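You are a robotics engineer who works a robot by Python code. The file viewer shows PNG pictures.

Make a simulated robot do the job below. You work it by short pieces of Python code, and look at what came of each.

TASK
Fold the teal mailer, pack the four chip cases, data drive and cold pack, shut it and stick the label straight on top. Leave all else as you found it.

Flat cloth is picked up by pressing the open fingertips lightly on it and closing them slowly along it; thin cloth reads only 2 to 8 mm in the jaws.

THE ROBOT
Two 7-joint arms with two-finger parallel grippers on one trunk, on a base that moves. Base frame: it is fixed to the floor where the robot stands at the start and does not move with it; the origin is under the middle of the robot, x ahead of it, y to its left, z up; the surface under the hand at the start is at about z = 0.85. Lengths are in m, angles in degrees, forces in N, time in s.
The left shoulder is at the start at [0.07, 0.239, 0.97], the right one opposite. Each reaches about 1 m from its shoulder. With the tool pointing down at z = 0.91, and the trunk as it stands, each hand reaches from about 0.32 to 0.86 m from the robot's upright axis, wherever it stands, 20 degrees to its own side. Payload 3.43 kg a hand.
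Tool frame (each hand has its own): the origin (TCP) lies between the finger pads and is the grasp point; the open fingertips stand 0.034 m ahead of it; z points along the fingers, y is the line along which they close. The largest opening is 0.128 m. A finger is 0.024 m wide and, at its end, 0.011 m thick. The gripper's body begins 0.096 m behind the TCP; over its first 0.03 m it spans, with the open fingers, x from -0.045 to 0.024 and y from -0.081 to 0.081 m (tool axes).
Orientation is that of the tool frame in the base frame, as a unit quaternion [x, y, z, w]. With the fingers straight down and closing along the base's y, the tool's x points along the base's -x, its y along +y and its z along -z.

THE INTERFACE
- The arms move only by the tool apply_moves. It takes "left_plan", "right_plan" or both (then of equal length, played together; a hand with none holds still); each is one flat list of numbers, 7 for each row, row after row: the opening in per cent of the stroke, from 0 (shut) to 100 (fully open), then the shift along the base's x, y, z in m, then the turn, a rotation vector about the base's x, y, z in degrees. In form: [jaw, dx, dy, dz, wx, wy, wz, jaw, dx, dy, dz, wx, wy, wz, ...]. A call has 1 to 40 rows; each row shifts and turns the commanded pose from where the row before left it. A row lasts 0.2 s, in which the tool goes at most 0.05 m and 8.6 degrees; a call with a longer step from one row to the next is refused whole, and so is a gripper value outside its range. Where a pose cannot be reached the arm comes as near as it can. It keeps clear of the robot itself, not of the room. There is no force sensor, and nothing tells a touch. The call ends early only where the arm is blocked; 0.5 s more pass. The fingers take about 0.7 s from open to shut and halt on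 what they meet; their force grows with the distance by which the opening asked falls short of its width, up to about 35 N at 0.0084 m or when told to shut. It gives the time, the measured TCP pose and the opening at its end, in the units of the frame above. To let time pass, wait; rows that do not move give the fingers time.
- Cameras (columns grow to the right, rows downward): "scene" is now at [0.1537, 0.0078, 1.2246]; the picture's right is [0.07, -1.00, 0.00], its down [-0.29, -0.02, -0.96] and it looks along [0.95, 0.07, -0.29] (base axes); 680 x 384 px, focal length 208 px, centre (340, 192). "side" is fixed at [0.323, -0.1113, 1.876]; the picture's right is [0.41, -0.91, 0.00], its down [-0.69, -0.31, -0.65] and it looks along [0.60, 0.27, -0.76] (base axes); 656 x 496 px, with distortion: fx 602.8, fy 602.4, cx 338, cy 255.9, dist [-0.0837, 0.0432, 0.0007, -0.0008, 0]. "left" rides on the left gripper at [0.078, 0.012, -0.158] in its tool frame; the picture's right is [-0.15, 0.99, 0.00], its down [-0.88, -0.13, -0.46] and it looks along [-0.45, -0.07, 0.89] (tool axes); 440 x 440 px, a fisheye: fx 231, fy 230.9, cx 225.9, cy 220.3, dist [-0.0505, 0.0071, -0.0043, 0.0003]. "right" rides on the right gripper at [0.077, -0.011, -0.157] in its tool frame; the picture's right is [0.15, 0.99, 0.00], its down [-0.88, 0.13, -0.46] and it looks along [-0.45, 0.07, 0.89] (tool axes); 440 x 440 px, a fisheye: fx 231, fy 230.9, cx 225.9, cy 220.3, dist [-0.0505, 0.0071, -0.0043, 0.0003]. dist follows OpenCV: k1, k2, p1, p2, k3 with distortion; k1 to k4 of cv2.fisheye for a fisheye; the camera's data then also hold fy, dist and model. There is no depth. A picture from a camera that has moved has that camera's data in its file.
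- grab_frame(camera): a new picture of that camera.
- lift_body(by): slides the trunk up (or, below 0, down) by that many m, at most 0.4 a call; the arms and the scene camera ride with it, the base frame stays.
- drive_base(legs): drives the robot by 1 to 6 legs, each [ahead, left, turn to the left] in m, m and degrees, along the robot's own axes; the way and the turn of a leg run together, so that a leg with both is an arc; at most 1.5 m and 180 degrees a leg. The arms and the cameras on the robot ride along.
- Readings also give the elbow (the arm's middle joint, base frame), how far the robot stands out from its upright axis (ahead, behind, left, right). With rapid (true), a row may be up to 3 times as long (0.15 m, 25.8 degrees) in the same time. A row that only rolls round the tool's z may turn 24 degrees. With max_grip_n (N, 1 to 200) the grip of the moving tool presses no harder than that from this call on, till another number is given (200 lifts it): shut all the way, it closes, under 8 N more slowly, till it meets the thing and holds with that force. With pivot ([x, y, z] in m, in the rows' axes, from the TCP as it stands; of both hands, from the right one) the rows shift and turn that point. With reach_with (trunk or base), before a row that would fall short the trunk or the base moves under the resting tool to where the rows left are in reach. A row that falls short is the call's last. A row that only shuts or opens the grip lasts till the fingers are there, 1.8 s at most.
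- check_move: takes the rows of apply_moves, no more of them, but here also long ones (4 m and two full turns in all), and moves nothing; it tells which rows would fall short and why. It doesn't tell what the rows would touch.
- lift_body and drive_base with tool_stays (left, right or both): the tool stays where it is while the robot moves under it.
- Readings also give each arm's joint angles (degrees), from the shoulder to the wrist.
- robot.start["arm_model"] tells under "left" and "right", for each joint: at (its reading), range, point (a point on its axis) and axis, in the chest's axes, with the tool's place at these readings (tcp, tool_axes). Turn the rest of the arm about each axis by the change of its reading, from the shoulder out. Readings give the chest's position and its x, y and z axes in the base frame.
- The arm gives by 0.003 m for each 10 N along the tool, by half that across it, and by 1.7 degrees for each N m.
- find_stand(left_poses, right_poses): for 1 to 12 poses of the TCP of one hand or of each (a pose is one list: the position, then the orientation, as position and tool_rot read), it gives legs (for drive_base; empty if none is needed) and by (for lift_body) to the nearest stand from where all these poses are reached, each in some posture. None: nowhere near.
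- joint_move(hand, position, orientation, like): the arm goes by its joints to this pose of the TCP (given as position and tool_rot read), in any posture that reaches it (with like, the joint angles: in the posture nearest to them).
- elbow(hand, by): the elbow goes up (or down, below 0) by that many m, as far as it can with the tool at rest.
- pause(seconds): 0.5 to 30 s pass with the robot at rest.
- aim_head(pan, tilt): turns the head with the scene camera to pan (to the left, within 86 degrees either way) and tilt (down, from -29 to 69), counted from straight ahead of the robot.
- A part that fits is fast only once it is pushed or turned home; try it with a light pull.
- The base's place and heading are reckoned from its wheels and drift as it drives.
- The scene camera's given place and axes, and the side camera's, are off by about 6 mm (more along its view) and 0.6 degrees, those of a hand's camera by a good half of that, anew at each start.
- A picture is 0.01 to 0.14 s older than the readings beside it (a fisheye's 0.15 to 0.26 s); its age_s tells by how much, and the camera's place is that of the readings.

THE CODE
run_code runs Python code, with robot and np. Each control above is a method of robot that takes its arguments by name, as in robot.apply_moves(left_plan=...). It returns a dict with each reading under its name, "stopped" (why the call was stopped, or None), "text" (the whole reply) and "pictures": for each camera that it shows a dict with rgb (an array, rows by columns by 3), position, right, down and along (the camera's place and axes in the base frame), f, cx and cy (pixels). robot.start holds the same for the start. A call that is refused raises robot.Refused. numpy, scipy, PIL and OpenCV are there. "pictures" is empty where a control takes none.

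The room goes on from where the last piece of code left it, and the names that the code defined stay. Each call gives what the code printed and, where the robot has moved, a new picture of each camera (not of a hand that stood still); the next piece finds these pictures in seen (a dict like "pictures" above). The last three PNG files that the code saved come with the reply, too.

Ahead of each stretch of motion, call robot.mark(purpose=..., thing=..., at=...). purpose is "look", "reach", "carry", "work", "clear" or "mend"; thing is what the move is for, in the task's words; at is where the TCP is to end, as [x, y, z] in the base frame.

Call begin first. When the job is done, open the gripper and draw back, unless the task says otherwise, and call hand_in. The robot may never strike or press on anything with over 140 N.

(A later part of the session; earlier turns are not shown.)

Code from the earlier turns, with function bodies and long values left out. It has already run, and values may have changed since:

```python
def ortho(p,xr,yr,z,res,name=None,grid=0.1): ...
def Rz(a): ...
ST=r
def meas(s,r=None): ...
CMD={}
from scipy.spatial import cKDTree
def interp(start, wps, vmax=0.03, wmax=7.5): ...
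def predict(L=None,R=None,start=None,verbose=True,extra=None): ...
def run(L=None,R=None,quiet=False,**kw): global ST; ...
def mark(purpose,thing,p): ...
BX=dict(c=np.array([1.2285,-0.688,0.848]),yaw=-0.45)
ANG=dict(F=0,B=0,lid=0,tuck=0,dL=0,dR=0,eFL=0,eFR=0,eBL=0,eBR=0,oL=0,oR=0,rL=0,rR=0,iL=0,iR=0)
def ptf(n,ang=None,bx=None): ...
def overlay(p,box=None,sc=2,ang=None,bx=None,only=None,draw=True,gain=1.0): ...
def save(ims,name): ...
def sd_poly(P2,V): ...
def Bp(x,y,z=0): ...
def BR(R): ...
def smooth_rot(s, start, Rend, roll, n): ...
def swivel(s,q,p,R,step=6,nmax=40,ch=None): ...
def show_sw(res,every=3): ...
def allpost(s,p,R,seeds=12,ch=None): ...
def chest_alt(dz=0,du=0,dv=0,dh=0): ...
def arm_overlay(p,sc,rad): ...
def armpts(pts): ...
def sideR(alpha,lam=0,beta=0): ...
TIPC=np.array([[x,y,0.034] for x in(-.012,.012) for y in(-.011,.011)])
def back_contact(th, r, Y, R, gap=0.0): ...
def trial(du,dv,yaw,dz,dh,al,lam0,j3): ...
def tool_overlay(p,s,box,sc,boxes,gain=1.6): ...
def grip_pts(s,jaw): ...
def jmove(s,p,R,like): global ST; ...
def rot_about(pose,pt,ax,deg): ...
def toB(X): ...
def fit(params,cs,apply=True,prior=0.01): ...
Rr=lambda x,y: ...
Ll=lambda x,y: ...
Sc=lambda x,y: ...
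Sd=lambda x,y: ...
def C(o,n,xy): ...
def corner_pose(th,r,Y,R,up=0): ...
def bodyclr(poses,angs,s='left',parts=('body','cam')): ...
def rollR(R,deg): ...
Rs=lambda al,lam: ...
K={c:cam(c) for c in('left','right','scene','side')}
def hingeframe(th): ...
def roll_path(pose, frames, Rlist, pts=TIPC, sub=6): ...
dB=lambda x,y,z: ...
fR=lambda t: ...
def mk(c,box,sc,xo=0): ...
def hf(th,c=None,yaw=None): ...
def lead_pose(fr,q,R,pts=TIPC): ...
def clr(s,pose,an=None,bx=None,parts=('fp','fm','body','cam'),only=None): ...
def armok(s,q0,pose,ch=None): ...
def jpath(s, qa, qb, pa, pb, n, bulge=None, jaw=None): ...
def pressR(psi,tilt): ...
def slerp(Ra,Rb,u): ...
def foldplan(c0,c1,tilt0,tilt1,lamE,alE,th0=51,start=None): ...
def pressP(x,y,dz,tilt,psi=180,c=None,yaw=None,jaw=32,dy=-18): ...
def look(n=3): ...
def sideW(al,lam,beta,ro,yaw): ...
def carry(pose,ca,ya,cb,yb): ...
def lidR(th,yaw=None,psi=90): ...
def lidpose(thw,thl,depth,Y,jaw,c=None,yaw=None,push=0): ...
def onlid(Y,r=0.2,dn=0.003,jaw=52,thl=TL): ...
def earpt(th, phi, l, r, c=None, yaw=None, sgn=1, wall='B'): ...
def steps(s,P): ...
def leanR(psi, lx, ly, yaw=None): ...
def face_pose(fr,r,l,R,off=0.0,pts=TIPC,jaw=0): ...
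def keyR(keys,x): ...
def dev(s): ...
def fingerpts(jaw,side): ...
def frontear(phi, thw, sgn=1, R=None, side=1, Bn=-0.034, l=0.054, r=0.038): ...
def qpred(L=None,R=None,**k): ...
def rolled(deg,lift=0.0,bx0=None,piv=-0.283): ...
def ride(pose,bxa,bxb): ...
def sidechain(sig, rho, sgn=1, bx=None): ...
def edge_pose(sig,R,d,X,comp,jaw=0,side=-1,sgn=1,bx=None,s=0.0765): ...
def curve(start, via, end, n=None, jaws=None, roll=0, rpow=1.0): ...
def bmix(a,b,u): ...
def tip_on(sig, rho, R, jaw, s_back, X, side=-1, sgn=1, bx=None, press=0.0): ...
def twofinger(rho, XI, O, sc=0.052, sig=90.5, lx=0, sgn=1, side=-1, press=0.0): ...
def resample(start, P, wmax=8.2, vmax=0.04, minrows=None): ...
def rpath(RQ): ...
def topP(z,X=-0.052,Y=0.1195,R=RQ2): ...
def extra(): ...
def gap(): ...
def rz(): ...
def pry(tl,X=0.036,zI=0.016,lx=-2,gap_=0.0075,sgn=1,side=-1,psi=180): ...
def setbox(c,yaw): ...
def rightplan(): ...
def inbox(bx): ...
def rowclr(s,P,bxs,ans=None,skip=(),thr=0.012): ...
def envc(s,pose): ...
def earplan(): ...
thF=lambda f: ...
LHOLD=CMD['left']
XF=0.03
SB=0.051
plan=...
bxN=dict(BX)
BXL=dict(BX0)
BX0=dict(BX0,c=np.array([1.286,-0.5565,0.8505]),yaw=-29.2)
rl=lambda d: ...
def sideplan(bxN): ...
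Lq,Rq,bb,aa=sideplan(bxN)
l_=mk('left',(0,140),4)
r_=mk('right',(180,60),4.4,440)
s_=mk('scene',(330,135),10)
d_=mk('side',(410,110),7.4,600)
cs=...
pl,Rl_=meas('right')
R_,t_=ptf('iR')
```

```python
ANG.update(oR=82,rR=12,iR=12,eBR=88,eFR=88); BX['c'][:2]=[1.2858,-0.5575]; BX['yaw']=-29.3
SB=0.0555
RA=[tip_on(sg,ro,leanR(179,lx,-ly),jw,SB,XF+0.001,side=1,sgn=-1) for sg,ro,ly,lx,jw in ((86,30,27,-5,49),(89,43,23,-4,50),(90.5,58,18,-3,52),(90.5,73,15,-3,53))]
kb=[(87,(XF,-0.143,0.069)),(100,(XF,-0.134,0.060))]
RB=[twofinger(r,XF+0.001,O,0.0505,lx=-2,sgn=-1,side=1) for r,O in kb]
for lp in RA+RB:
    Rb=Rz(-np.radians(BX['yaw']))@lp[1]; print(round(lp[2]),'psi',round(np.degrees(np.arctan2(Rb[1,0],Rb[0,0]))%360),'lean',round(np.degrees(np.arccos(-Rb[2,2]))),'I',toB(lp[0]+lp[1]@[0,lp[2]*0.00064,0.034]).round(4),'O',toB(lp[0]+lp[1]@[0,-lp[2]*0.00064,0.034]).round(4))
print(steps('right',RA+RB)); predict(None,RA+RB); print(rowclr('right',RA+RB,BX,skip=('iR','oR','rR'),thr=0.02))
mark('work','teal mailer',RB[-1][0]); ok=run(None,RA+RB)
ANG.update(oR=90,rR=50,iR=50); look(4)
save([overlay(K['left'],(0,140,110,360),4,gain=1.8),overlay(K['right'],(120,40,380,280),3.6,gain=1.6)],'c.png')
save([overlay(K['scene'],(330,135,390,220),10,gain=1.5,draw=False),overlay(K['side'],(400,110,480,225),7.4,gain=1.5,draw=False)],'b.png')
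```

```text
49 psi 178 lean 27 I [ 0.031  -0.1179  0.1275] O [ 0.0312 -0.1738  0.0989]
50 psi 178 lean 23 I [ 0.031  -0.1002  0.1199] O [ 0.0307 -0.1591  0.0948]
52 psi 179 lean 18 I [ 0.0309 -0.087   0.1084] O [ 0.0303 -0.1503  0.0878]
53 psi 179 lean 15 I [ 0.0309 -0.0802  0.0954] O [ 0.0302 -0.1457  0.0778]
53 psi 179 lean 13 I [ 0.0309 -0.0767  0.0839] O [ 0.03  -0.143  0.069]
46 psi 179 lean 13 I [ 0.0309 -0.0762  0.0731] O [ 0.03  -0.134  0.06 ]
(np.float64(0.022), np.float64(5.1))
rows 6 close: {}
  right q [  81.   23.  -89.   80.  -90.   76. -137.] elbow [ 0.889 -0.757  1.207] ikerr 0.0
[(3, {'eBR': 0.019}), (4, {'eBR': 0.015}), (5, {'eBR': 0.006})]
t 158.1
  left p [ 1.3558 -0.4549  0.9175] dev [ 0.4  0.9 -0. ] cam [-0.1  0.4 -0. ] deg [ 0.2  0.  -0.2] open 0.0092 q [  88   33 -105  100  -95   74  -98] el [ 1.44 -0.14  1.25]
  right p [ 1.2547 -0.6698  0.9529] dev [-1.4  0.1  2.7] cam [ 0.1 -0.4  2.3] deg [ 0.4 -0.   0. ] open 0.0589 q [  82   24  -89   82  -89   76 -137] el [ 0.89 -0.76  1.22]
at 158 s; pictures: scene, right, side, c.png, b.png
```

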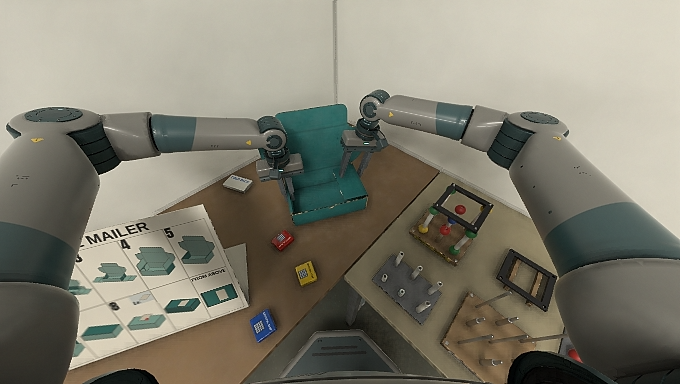

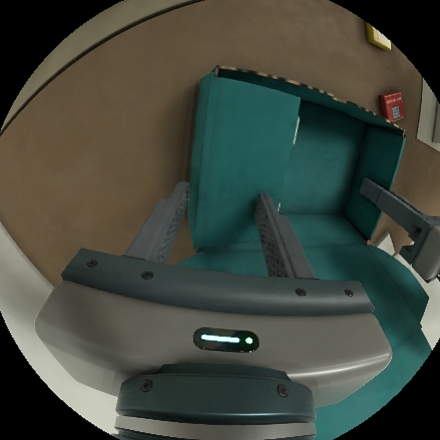

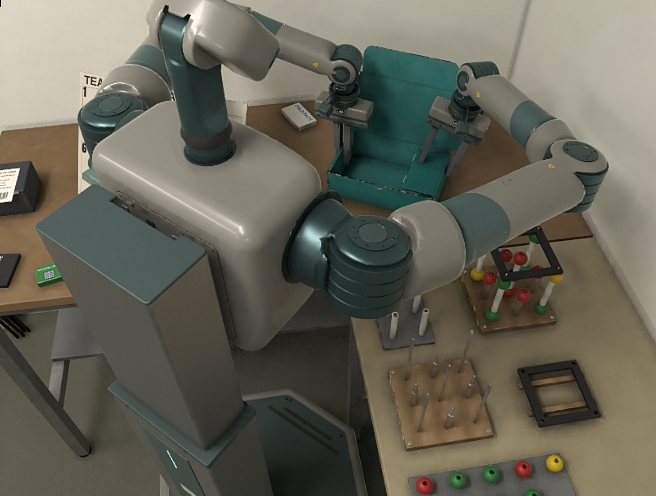

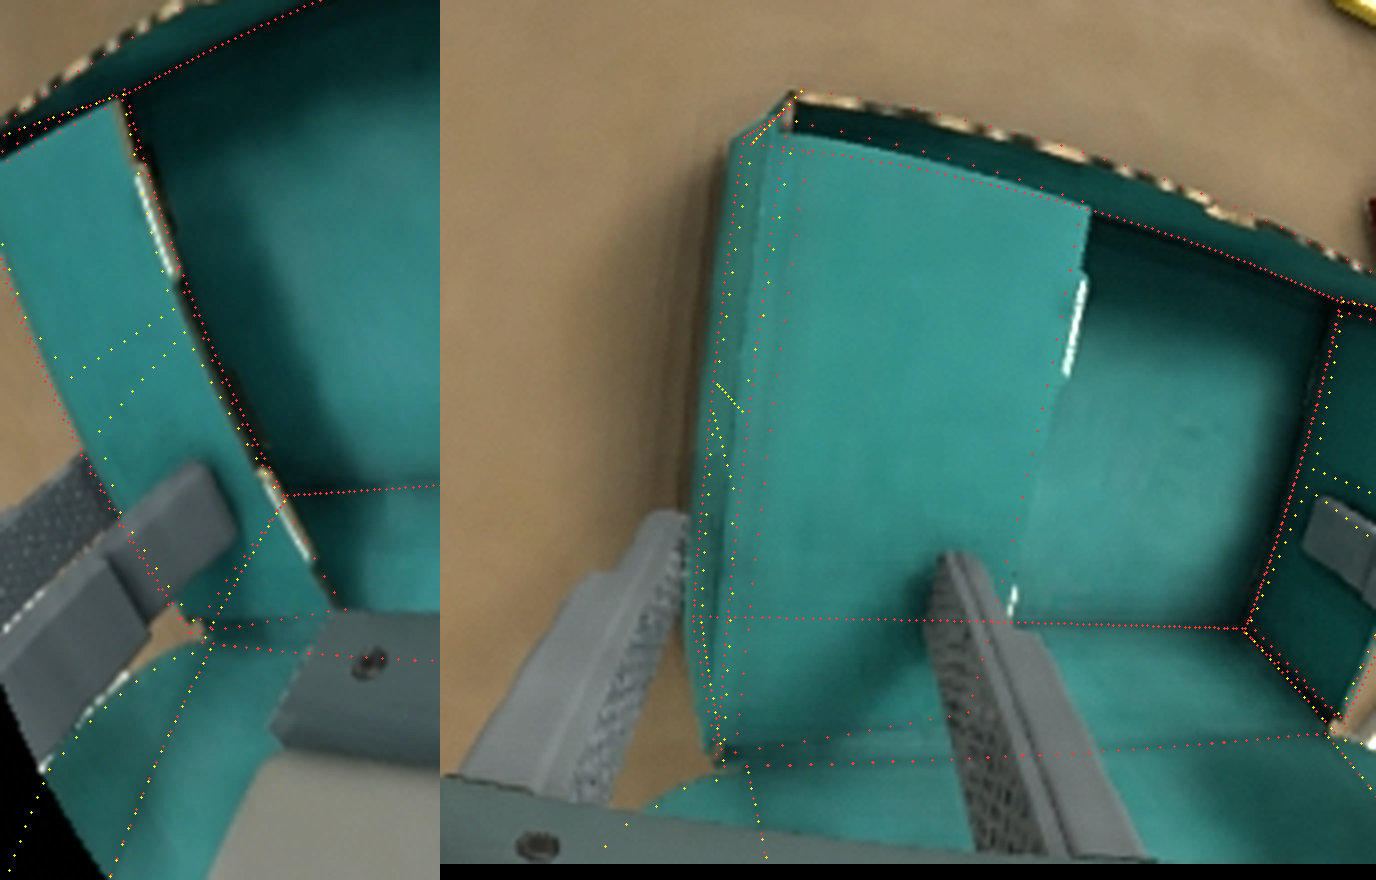

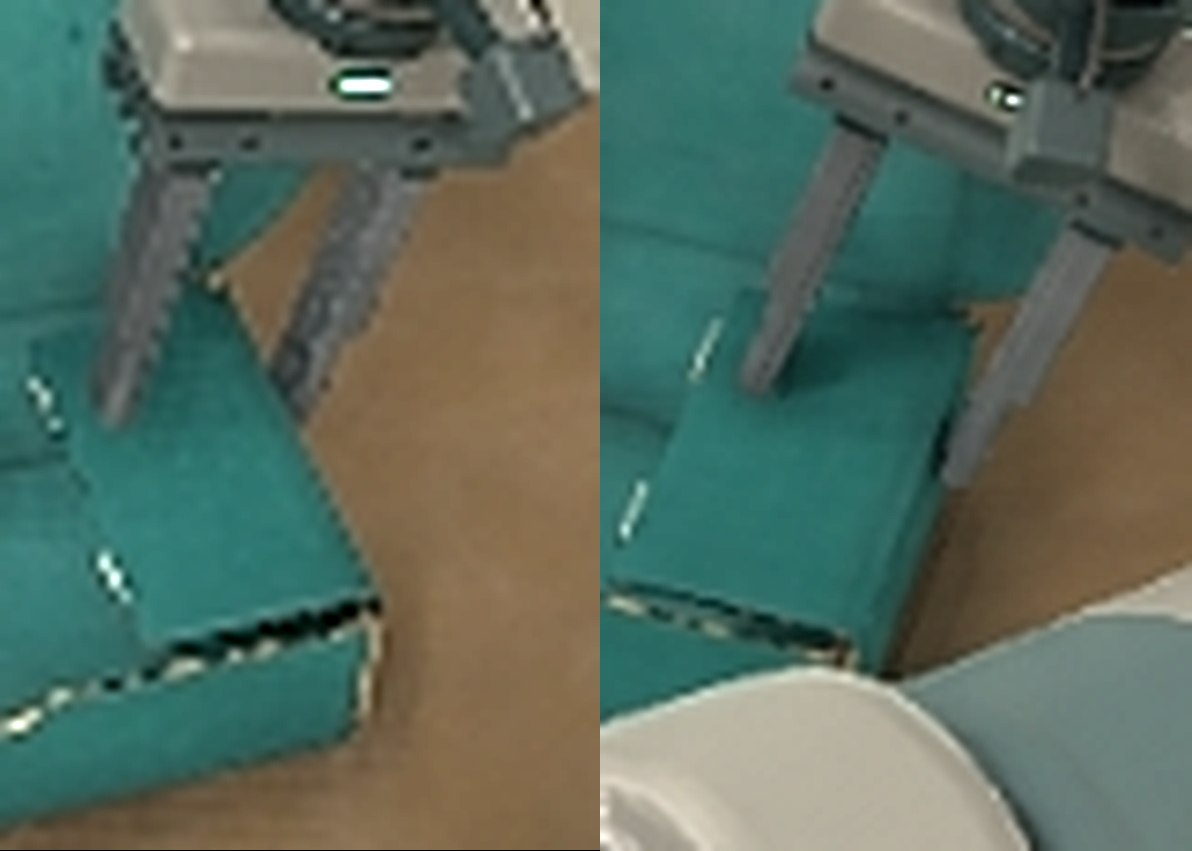

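```python
kc=[(113,(XF,-0.1298,0.052),0.0515),(126,(XF,-0.1283,0.045),0.0525),(138,(XF,-0.128,0.038),0.054),(149,(XF,-0.128,0.031),0.056),(159,(XF,-0.128,0.025),0.058)]
RC=[twofinger(r,XF+0.001,O,sc,lx=-2,sgn=-1,side=1) for r,O,sc in kc]
sqR=pry(5,X=XF,zI=0.017,lx=-1.5,sgn=-1,side=1)
mid=((RC[-1][0]*0.45+sqR[0]*0.55),slerp(RC[-1][1],sqR[1],0.55),15)
P=RC+[mid,(sqR[0],sqR[1],11)]
for lp in P+[sqR]:
    Rb=Rz(-np.radians(BX['yaw']))@lp[1]; print(round(lp[2]),'psi',round(np.degrees(np.arctan2(Rb[1,0],Rb[0,0]))%360),'lean',round(np.degrees(np.arcsin(Rb[1,2]))),'I',toB(lp[0]+lp[1]@[0,lp[2]*0.00064,0.034]).round(4),'O',toB(lp[0]+lp[1]@[0,-lp[2]*0.00064,0.034]).round(4))
print(steps('right',P)); predict(None,P); print(rowclr('right',P,BX,skip=('iR','oR','rR','eBR','eFR'),thr=0.02))
```

```text
42 psi 179 lean 11 I [ 0.0309 -0.0772  0.0619] O [ 0.03   -0.1298  0.052 ]
38 psi 179 lean 7 I [ 0.0309 -0.0807  0.0509] O [ 0.03   -0.1283  0.045 ]
33 psi 179 lean 4 I [ 0.0309 -0.0857  0.041 ] O [ 0.03  -0.128  0.038]
28 psi 179 lean 2 I [ 0.0309 -0.0919  0.0322] O [ 0.03  -0.128  0.031]
23 psi 178 lean 0 I [ 0.0308 -0.099   0.025 ] O [ 0.03  -0.128  0.025]
15 psi 179 lean -3 I [ 0.0303 -0.1111  0.0204] O [ 0.03   -0.1303  0.0213]
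11 psi 180 lean -5 I [ 0.03   -0.1195  0.0169] O [ 0.03   -0.1335  0.0182]
0 psi 180 lean -5 I [ 0.03   -0.1265  0.0176] O [ 0.03   -0.1265  0.0176]
(np.float64(0.01), np.float64(3.6))
rows 7 close: {}
  right q [  83.   17.  -99.   77.  -99.   81. -132.] elbow [ 0.933 -0.73   1.211] ikerr 0.0
[(5, {'base': 0.018}), (6, {'base': 0.014})]
at 158 s; pictures: none, as the robot has not moved
```

```python
mark('work','teal mailer',sqR[0]); ok=run(None,P+[sqR],max_grip_n=10)
def gapR():
    pl,Rl_=meas('right'); t=-np.degrees(np.arcsin((Rz(-np.radians(BX['yaw']))@Rl_)[1,2])); return 'open %.4f tilt %.1f gap %.4f'%(ST['right_opening'],t,ST['right_opening']-0.06*np.sin(np.radians(t)))
print(gapR(),extra())
ANG.update(oR=90,rR=80,iR=99); look(5)
save([overlay(K['left'],(0,140,110,360),4,gain=1.8,draw=False),overlay(K['right'],(120,40,380,280),3.6,gain=1.8,draw=False)],'c.png')
save([overlay(K['scene'],(330,135,390,220),10,gain=1.5,draw=False),overlay(K['side'],(400,110,480,225),7.4,gain=1.5,draw=False)],'b.png')
```

```text
t 161.0
  left p [ 1.3547 -0.4569  0.9177] dev [-0.7 -1.1  0.2] cam [ 0.6 -0.9 -0.3] deg [-0.1  0.1 -0.3] open 0.0092 q [  88   33 -105  100  -95   74  -98] el [ 1.44 -0.14  1.25]
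  right p [ 1.252  -0.6763  0.9048] dev [1.3 3.2 2.9] cam [-0.3  2.   1.4] deg [ 1.  -0.4  0.1] open 0.028 q [  83   17  -98   79  -99   80 -131] el [ 0.93 -0.73  1.21]
open 0.0280 tilt 3.9 gap 0.0239 []
at 161 s; pictures: scene, right, side, c.png, b.png
```

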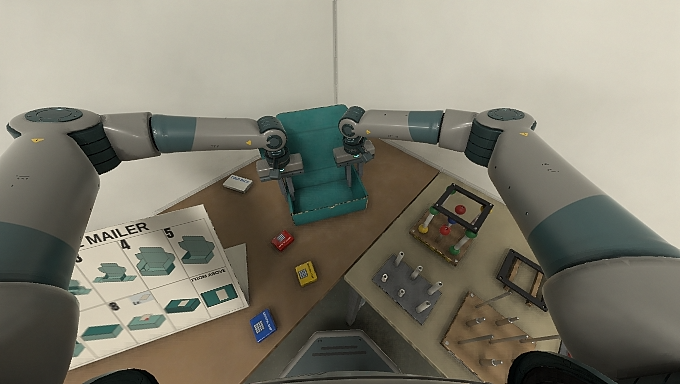

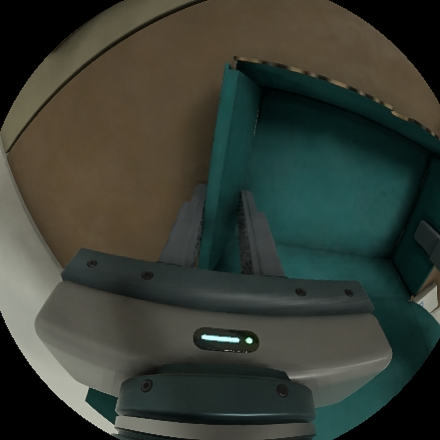

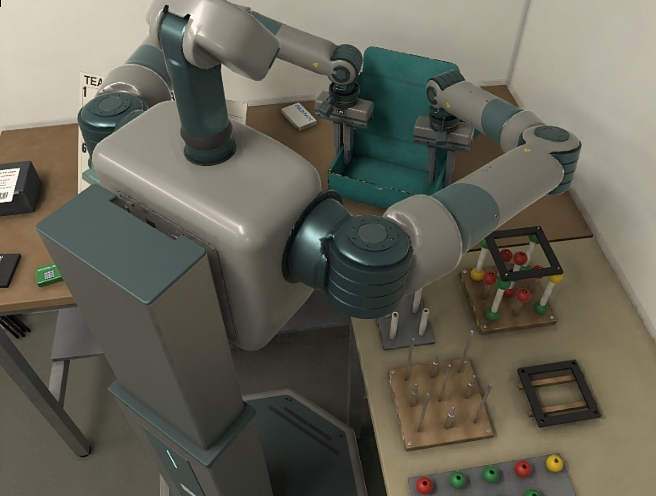

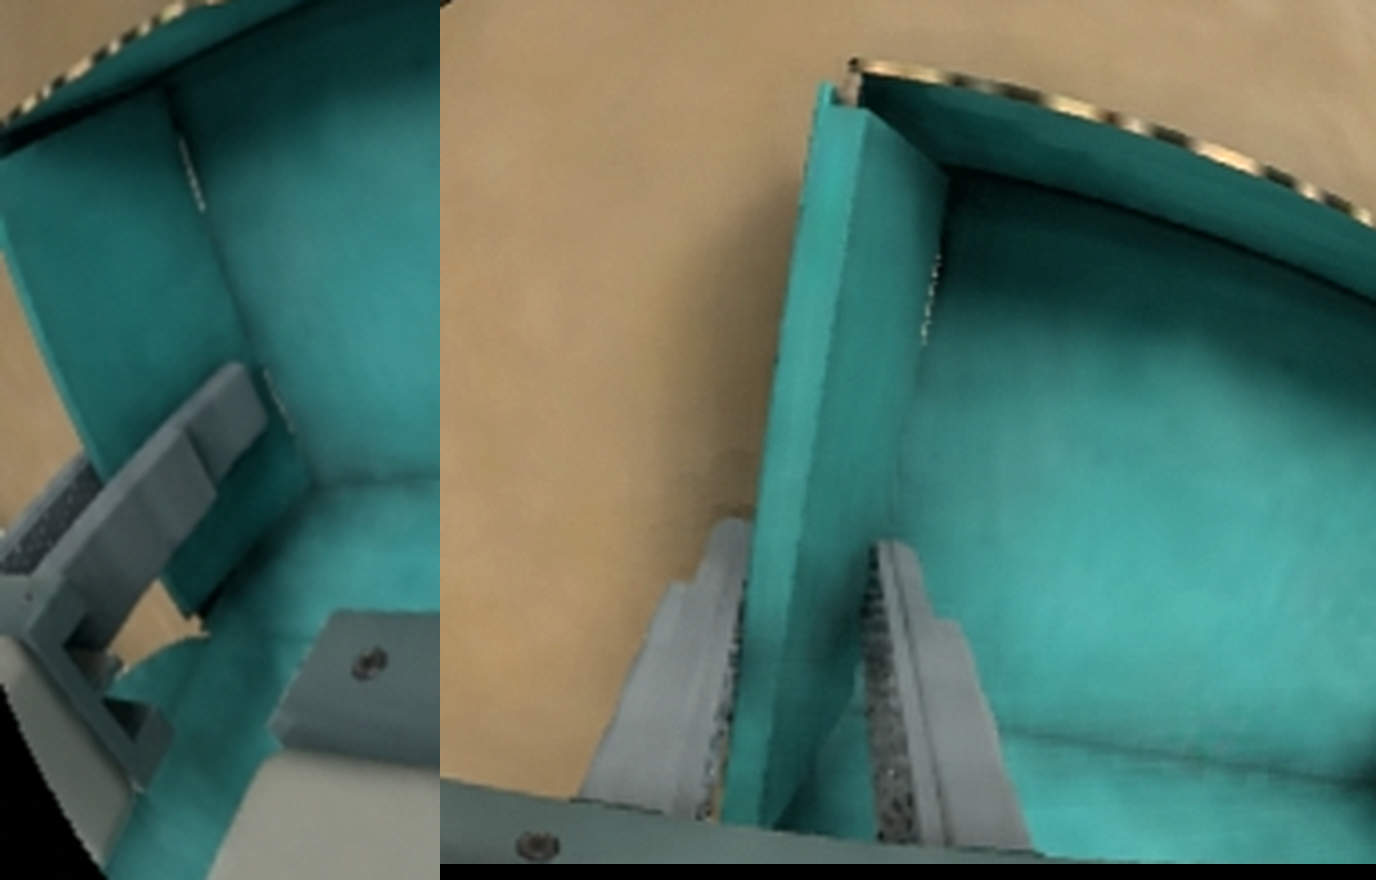

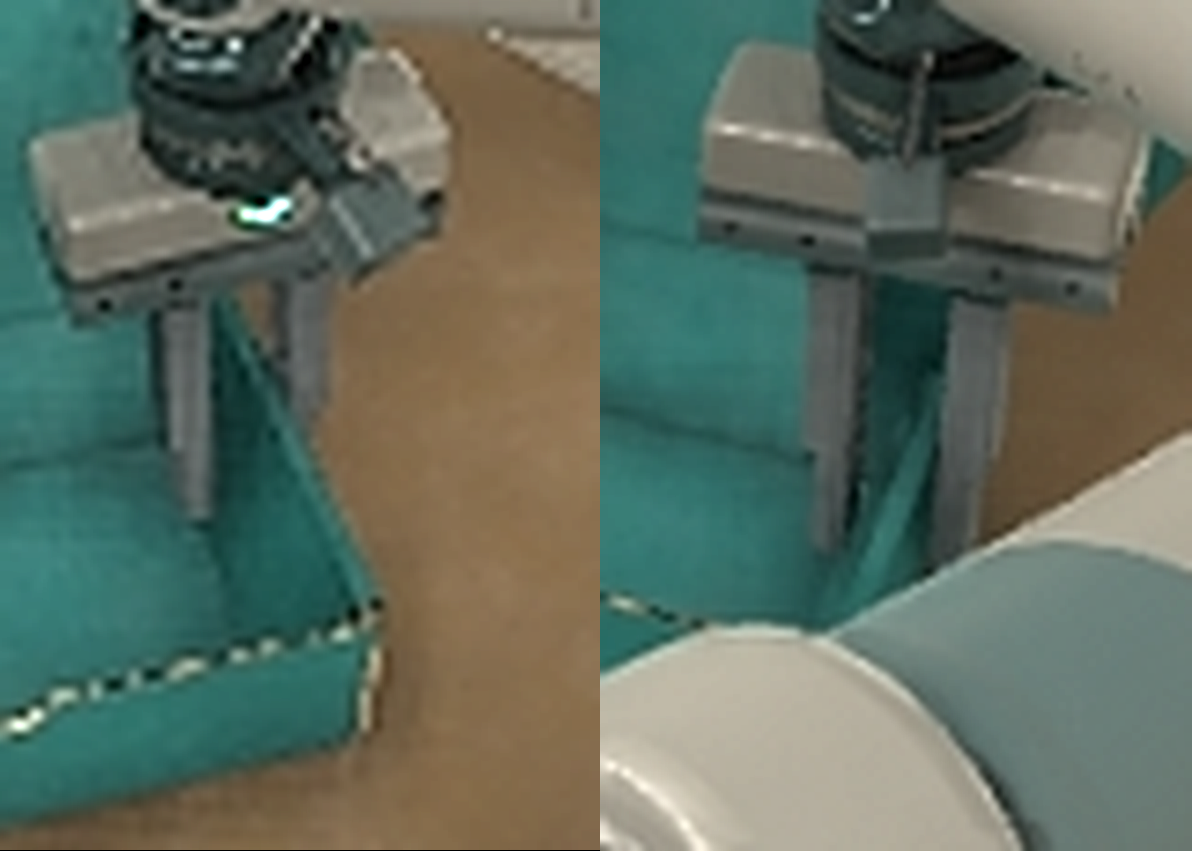

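```python
Rv=leanR(180,-1,-1); sqV=(Bp(XF,-0.1228,0.0225)-Rv@[0,0,0.034],Rv,0)
P=interp(CMD['right'],[sqV+(3,)])+[sqV]
ok=run(None,P,max_grip_n=14); print(gapR(),extra())
look(5)
save([overlay(K['left'],(0,140,110,360),4,gain=1.8,draw=False),overlay(K['right'],(120,40,380,280),3.6,gain=1.8,draw=False)],'c.png')
```

```text
t 162.2
  left p [ 1.3558 -0.455   0.9173] dev [ 0.4  0.8 -0.2] cam [ 0.9 -0.7 -1. ] deg [ 0.   0.3 -0.2] open 0.0092 q [  88   33 -105  100  -95   74  -98] el [ 1.44 -0.14  1.25]
  right p [ 1.2515 -0.6801  0.9086] dev [ 0.4 -0.6  1.6] cam [ 0.3 -0.3 -0.4] deg [ 0.2 -0.2  0.1] open 0.0165 q [  82   19  -96   79  -96   79 -134] el [ 0.91 -0.74  1.21]
open 0.0165 tilt -1.2 gap 0.0178 []
at 162 s; pictures: scene, right, side, c.png
```

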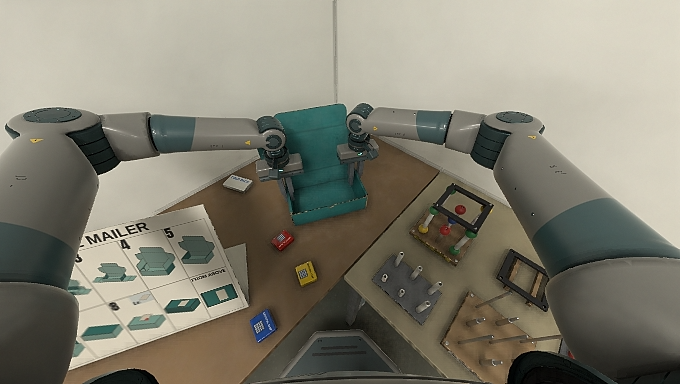

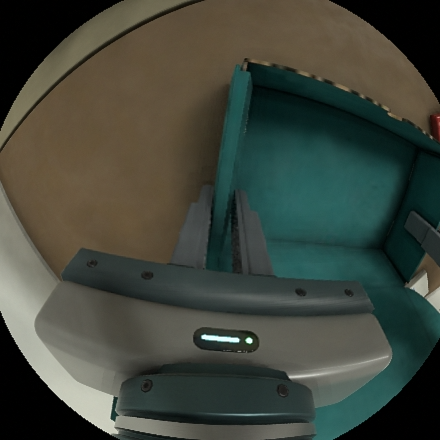

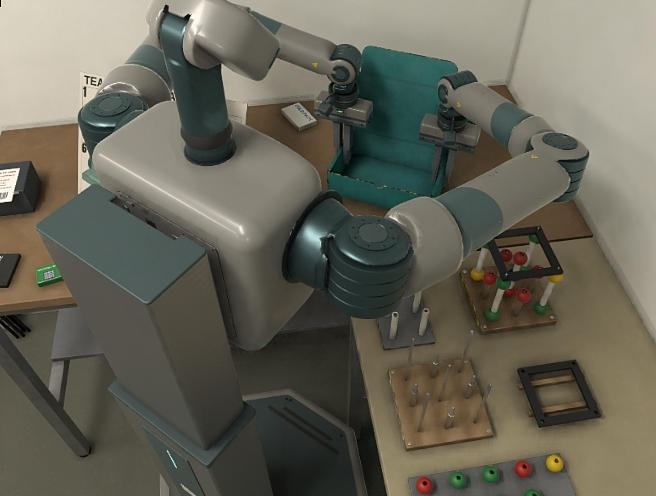

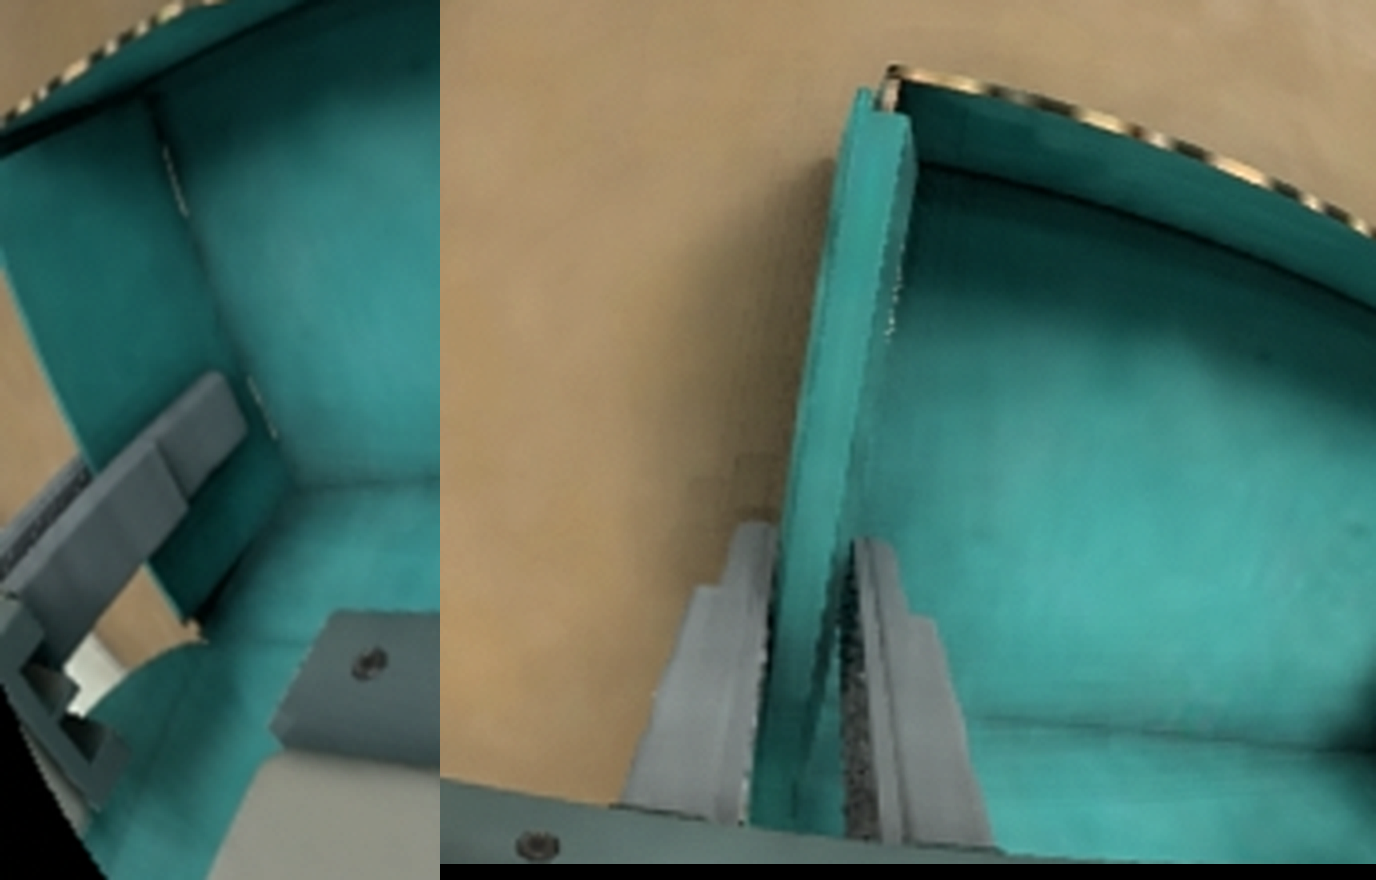

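```python
g=robot.grab_frame(camera='left'); print(g['text'][:900])
look(8)
save([overlay(K['left'],(25,150,85,275),7,gain=2.4,draw=False),overlay(K['left'],(25,150,85,275),7,gain=2.4,only=['base','oR','iR'],ang=dict(ANG,oR=88,rR=75,iR=98)),overlay(K['right'],(205,50,265,175),7,gain=2.2,draw=False)],'c.png')
```

```text
taken
at 162 s; pictures: c.png
```

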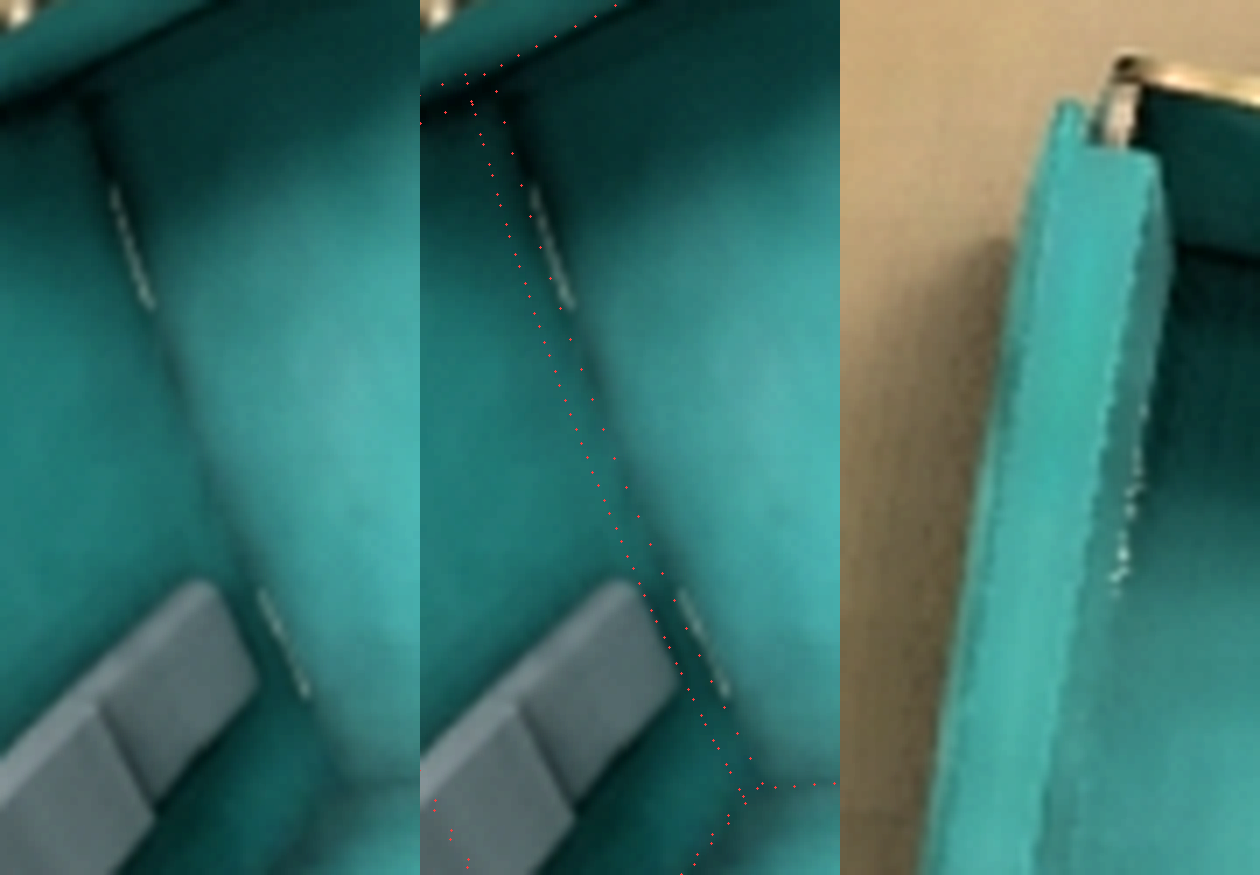

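```python
def topL(z,R,X=-0.05,Y=-0.1225,over=0.0):
    # lowest fingertip edge point set on the roll's top
    P_=TIPC@R.T; o=np.argsort(P_[:,2]); a,b=P_[o[0]],P_[o[1]]
    c=a+(b-a)*over
    return (Bp(X,Y,z)-c,R,0)
def handgap(pl,pr):
    gl=np.vstack([v@pl[1].T+pl[0] for v in grip_pts('left',pl[2]).values()]); gr=np.vstack([v@pr[1].T+pr[0] for v in grip_pts('right',pr[2]).values()])
    return cKDTree(gl).query(gr)[0].min()
res=[]
qL=np.array(ST['left_joint angles'])
prs=[pry(t,X=XF,zI=0.014,lx=-1,sgn=-1,side=1)[:2]+(17,) for t in (0,13)]
for psi in (90,120,150,180,210,240,265):
    for lx in(-30,-20,-10):
        for ly in(15,25,35,45):
            R=leanR(psi,lx,ly); ps=topL(0.066,R); hg=min(handgap(ps,pr) for pr in prs)
            if hg<0.012: continue
            q,e,cc,m=armok('left',qL,ps)
            if e<1e-3: res.append((round(float(np.degrees(np.arccos(-R[2,2])))),psi,lx,ly,round(hg,3),round(m),round(cc['sign'],3),q.round().astype(int).tolist()))
for r_ in sorted(res)[:30]: print(r_)
```

```text
(49, 90, -20, 45, np.float64(0.013), 10, np.float64(0.051), [86, 23, -112, 113, -154, 41, -131])
(49, 120, -20, 45, np.float64(0.013), 12, np.float64(0.027), [80, 23, -106, 114, -152, 46, -108])
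(49, 265, -20, 45, np.float64(0.017), 19, np.float64(-0.043), [63, 25, -83, 113, -145, 55, 13])
(54, 90, -30, 45, np.float64(0.018), 0, np.float64(-0.001), [74, 23, -101, 117, -164, 57, -138])
(54, 120, -30, 45, np.float64(0.025), 0, np.float64(-0.005), [73, 24, -101, 117, -164, 56, -109])
(54, 150, -30, 45, np.float64(0.018), 0, np.float64(-0.008), [72, 23, -100, 117, -164, 58, -80])
(54, 265, -30, 45, np.float64(0.025), 3, np.float64(-0.041), [56, 23, -80, 117, -161, 63, 14])
at 162 s; pictures: none, as the robot has not moved
```

```python
Rv2=leanR(180,-1,-2); sqW=(Bp(XF,-0.1232,0.0235)-Rv2@[0,0,0.034],Rv2,0)
ok=run(None,[sqW,sqW,sqW],max_grip_n=28); print(gapR(),extra())
look(8)
save([overlay(K['left'],(25,150,85,275),7,gain=2.4,draw=False),overlay(K['right'],(195,50,265,175),7,gain=2.2,draw=False)],'c.png')
```

```text
t 163.0
  left p [ 1.3582 -0.4545  0.9189] dev [2.8 1.3 1.4] cam [1.8 0.7 0.8] deg [ 0.3 -0.  -0.2] open 0.0092 q [  88   33 -105  100  -95   74  -98] el [ 1.44 -0.14  1.25]
  right p [ 1.2495 -0.6814  0.9101] dev [-1.1 -1.   2.1] cam [-2.  -0.8 -0.6] deg [-0.7  0.3 -0. ] open 0.0099 q [  82   20  -96   79  -96   78 -134] el [ 0.91 -0.74  1.21]
open 0.0099 tilt -1.2 gap 0.0112 []
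at 163 s; pictures: scene, right, side, c.png
```

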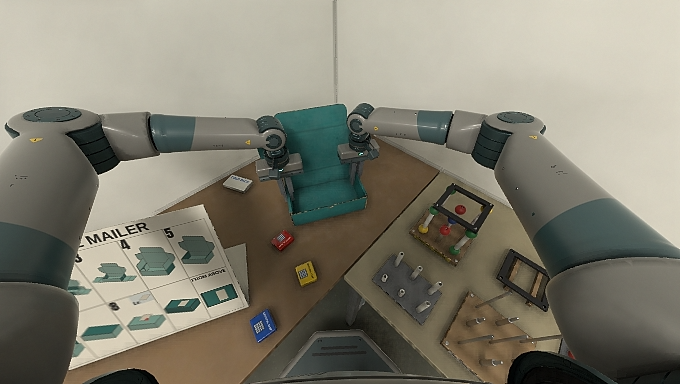

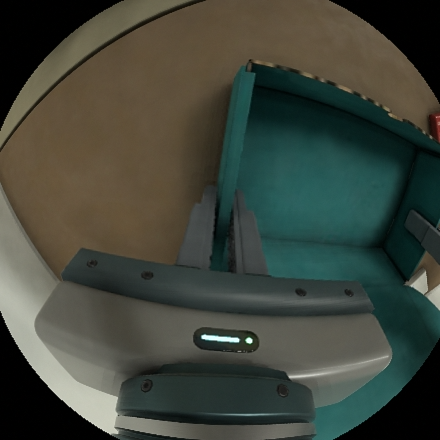

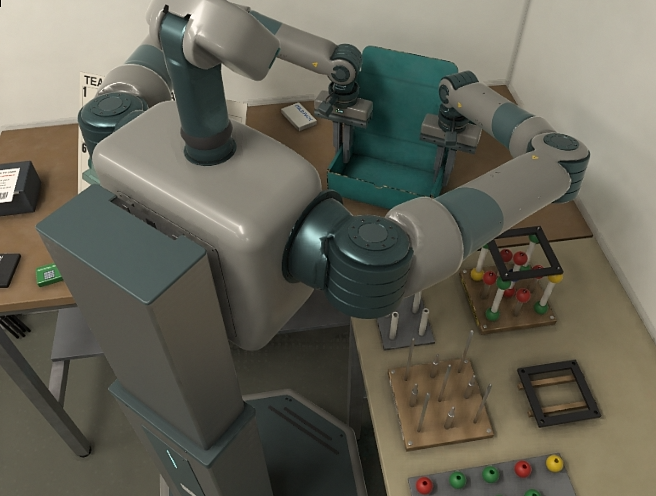

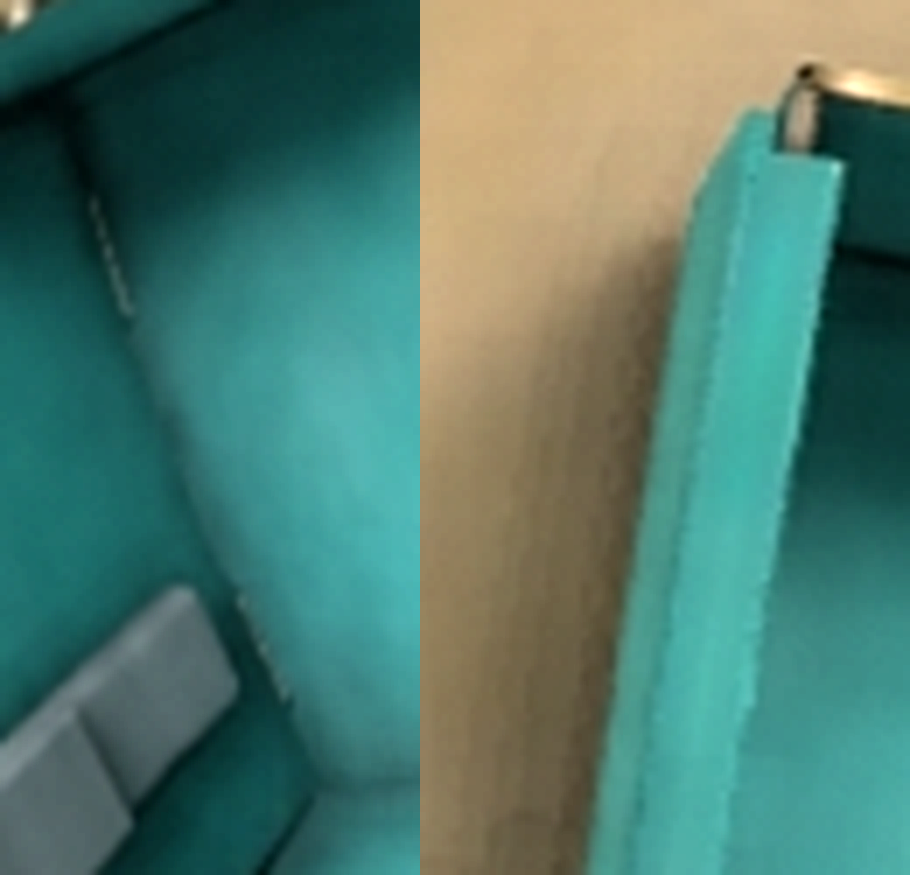

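```python
pm,Rm_=CMD['right'][0]+dev('right')*0.7,CMD['right'][1]
Po=pm+Rm_@[0,-0.0099/2,0.034-0.0535]; print('Po',toB(Po).round(4))
def pry2(t,dz=0.0,g=0.0074,d=0.0535):
    R=leanR(180,-1,t); h=(d+g*np.sin(np.radians(t)))/np.cos(np.radians(t)); op=g*np.cos(np.radians(t))+h*np.sin(np.radians(t))
    return (Po+[0,0,dz]-R@[0,-op/2,0.034-d],R,0)
P=[pry2(t,dz) for t,dz in((2,-0.001),(6,-0.002),(10,-0.003),(13,-0.004),(14,-0.004),(14,-0.004))]
print(steps('right',P)); predict(None,P)
mark('work','teal mailer',P[-1][0]); ok=run(None,P,max_grip_n=33); 
def gapR():
    pl,Rl_=meas('right'); t=-np.degrees(np.arcsin((Rz(-np.radians(BX['yaw']))@Rl_)[1,2])); return 'open %.4f tilt %.1f gap %.4f'%(ST['right_opening'],t,(ST['right_opening']-0.0535*np.tan(np.radians(t)))*np.cos(np.radians(t)))
print(gapR(),extra())
look(8)
save([overlay(K['left'],(25,150,85,275),7,gain=2.4,draw=False),overlay(K['right'],(195,50,285,175),7,gain=2.2,draw=False)],'c.png')
```

```text
Po [ 0.0284 -0.1311  0.0773]
(np.float64(0.003), np.float64(4.0))
rows 6 close: {}
  right q [  84.   13. -102.   76. -102.   86. -128.] elbow [ 0.958 -0.714  1.218] ikerr 0.0001
t 164.5
  left p [ 1.3569 -0.4551  0.9182] dev [1.5 0.7 0.7] cam [0.8 0.9 0.9] deg [-0.1  0.1  0.2] open 0.0092 q [  88   33 -105  100  -95   74  -98] el [ 1.44 -0.14  1.25]
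  right p [ 1.2514 -0.6808  0.9081] dev [2.  0.4 5.7] cam [ 1.1 -0.8  4.6] deg [ 3.6 -2.   0.3] open 0.0161 q [  84   15 -100   78 -101   84 -130] el [ 0.95 -0.72  1.22]
open 0.0161 tilt 9.9 gap 0.0067 []
at 165 s; pictures: scene, right, side, c.png
```

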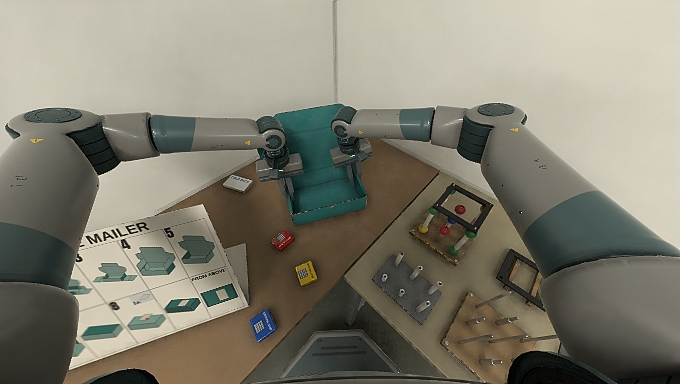

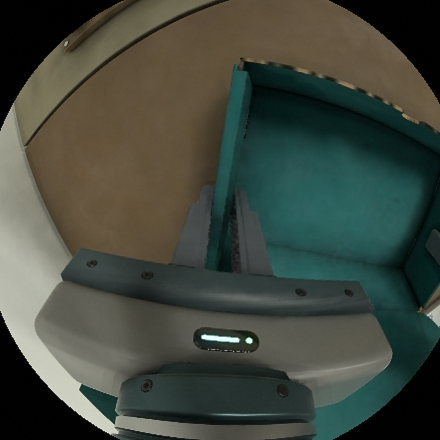

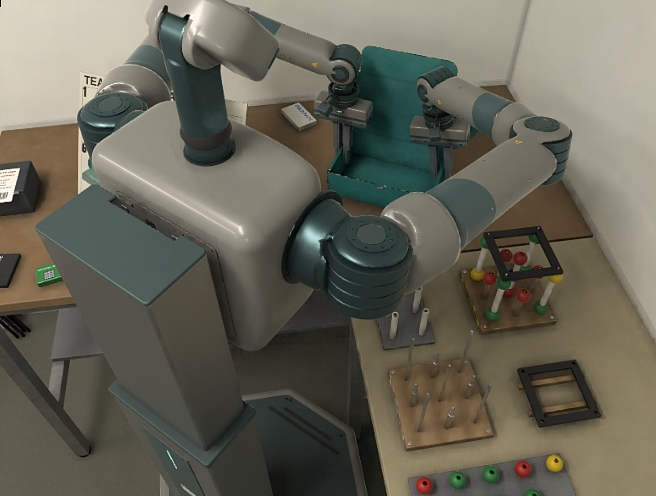

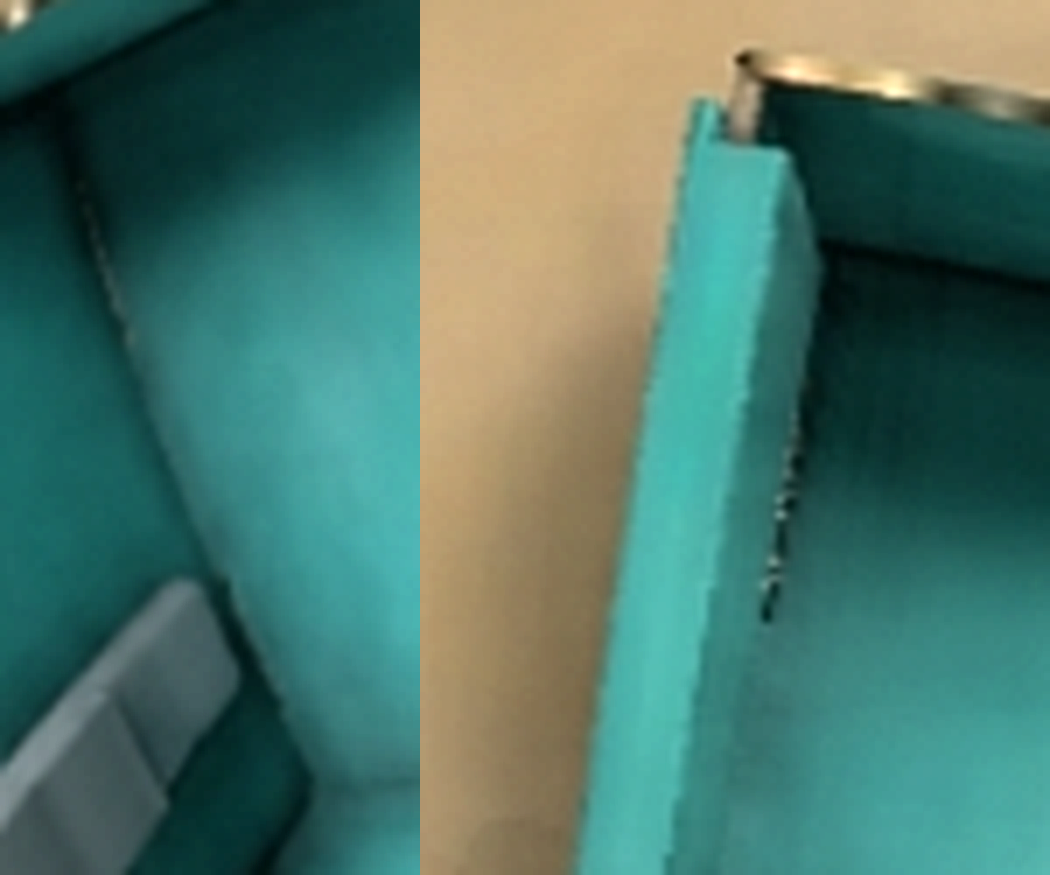

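```python
Ro=leanR(180,-1,10); op1=(CMD['right'][0]+[0,0,0.004],Ro,22); op2=(CMD['right'][0]+BR(np.array([0,0.002,0.010])),Ro,34)
mark('clear','teal mailer',op2[0]); ok=run(None,[op1,op2]); print(extra())
look(8)
save([overlay(K['left'],(25,150,85,275),7,gain=2.4,draw=False),overlay(K['right'],(195,50,285,175),7,gain=2.2,draw=False)],'c.png')
```

```text
t 165.8
  left p [ 1.3569 -0.4558  0.9183] dev [1.6 0.  0.8] cam [ 1.9 -0.2  0.7] deg [0.  0.  0.1] open 0.0092 q [  88   33 -105  100  -95   74  -98] el [ 1.44 -0.14  1.25]
  right p [ 1.2509 -0.6788  0.9135] dev [0.5 0.6 1.1] cam [ 0.2  0.7 -0.7] deg [ 0.1 -0.   0.2] open 0.0433 q [  84   15 -100   78 -100   84 -129] el [ 0.94 -0.72  1.22]
[]
at 166 s; pictures: scene, right, side, c.png
```

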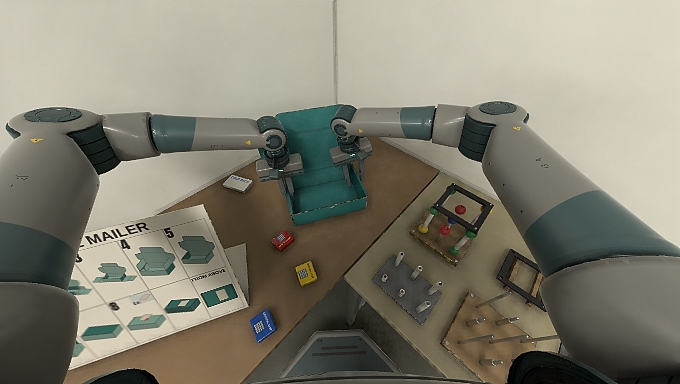

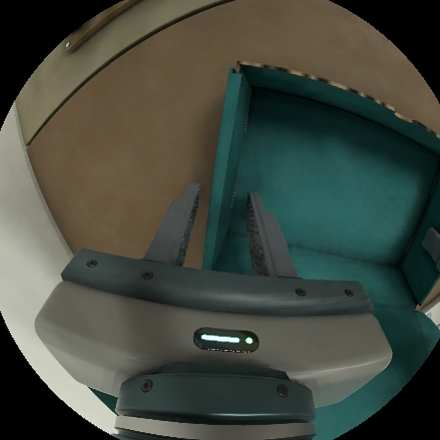

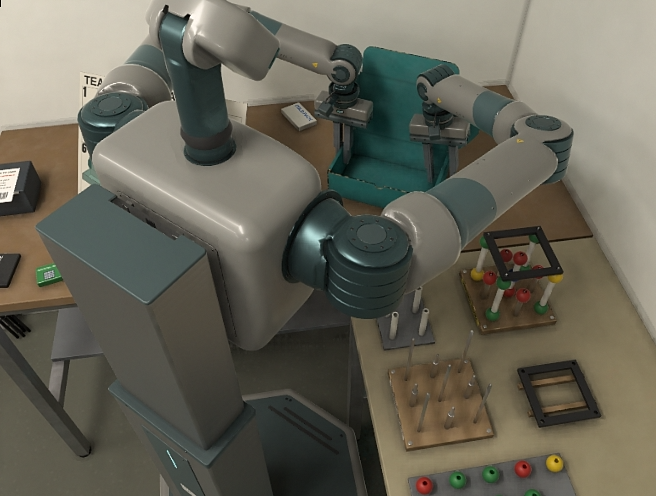

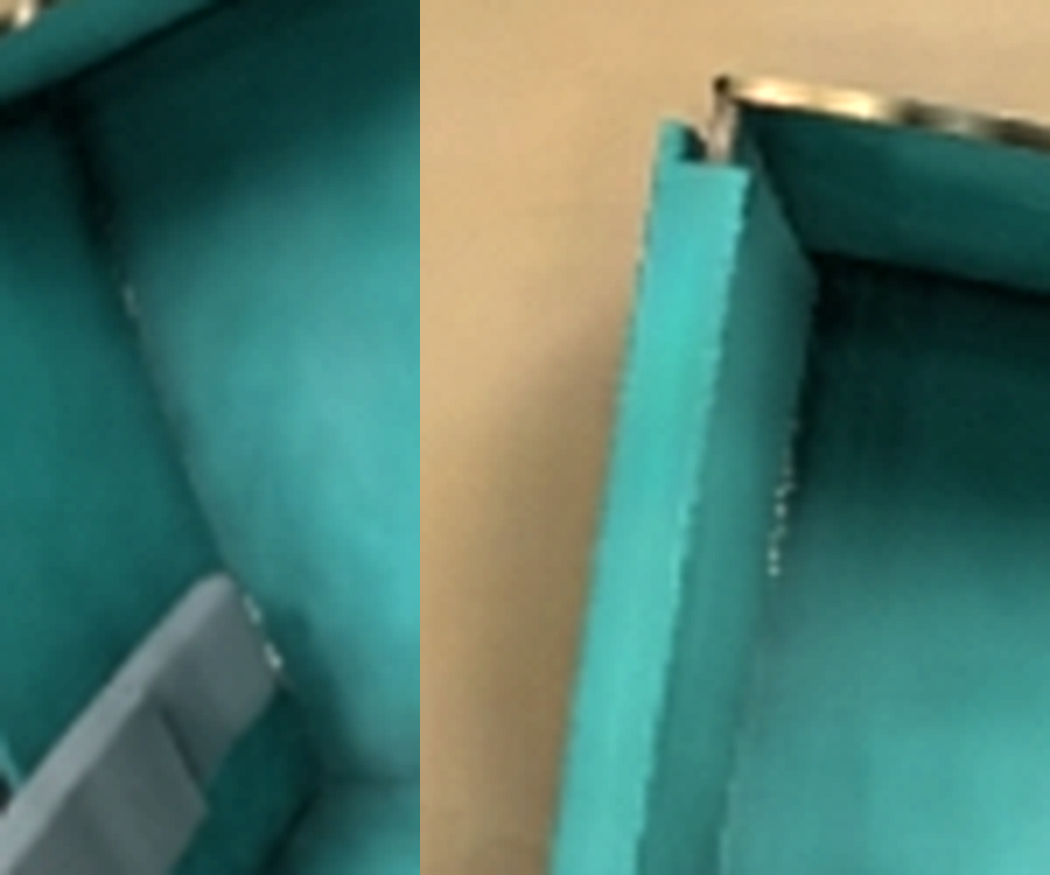

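```python
ANG.update(oR=88,rR=85,iR=97,eFR=90,eBR=90)
look(8)
save([overlay(K['side'],(0,140,100,310),6,draw=False,gain=1.3),overlay(K['scene'],(0,160,330,384),3.2,draw=False)],'a.png')
im=ortho(K['side'],(1.02,1.55),(0.12,0.55),0.86,0.0006,'b.png',0.05)
```

```text
at 166 s; pictures: a.png, b.png
```

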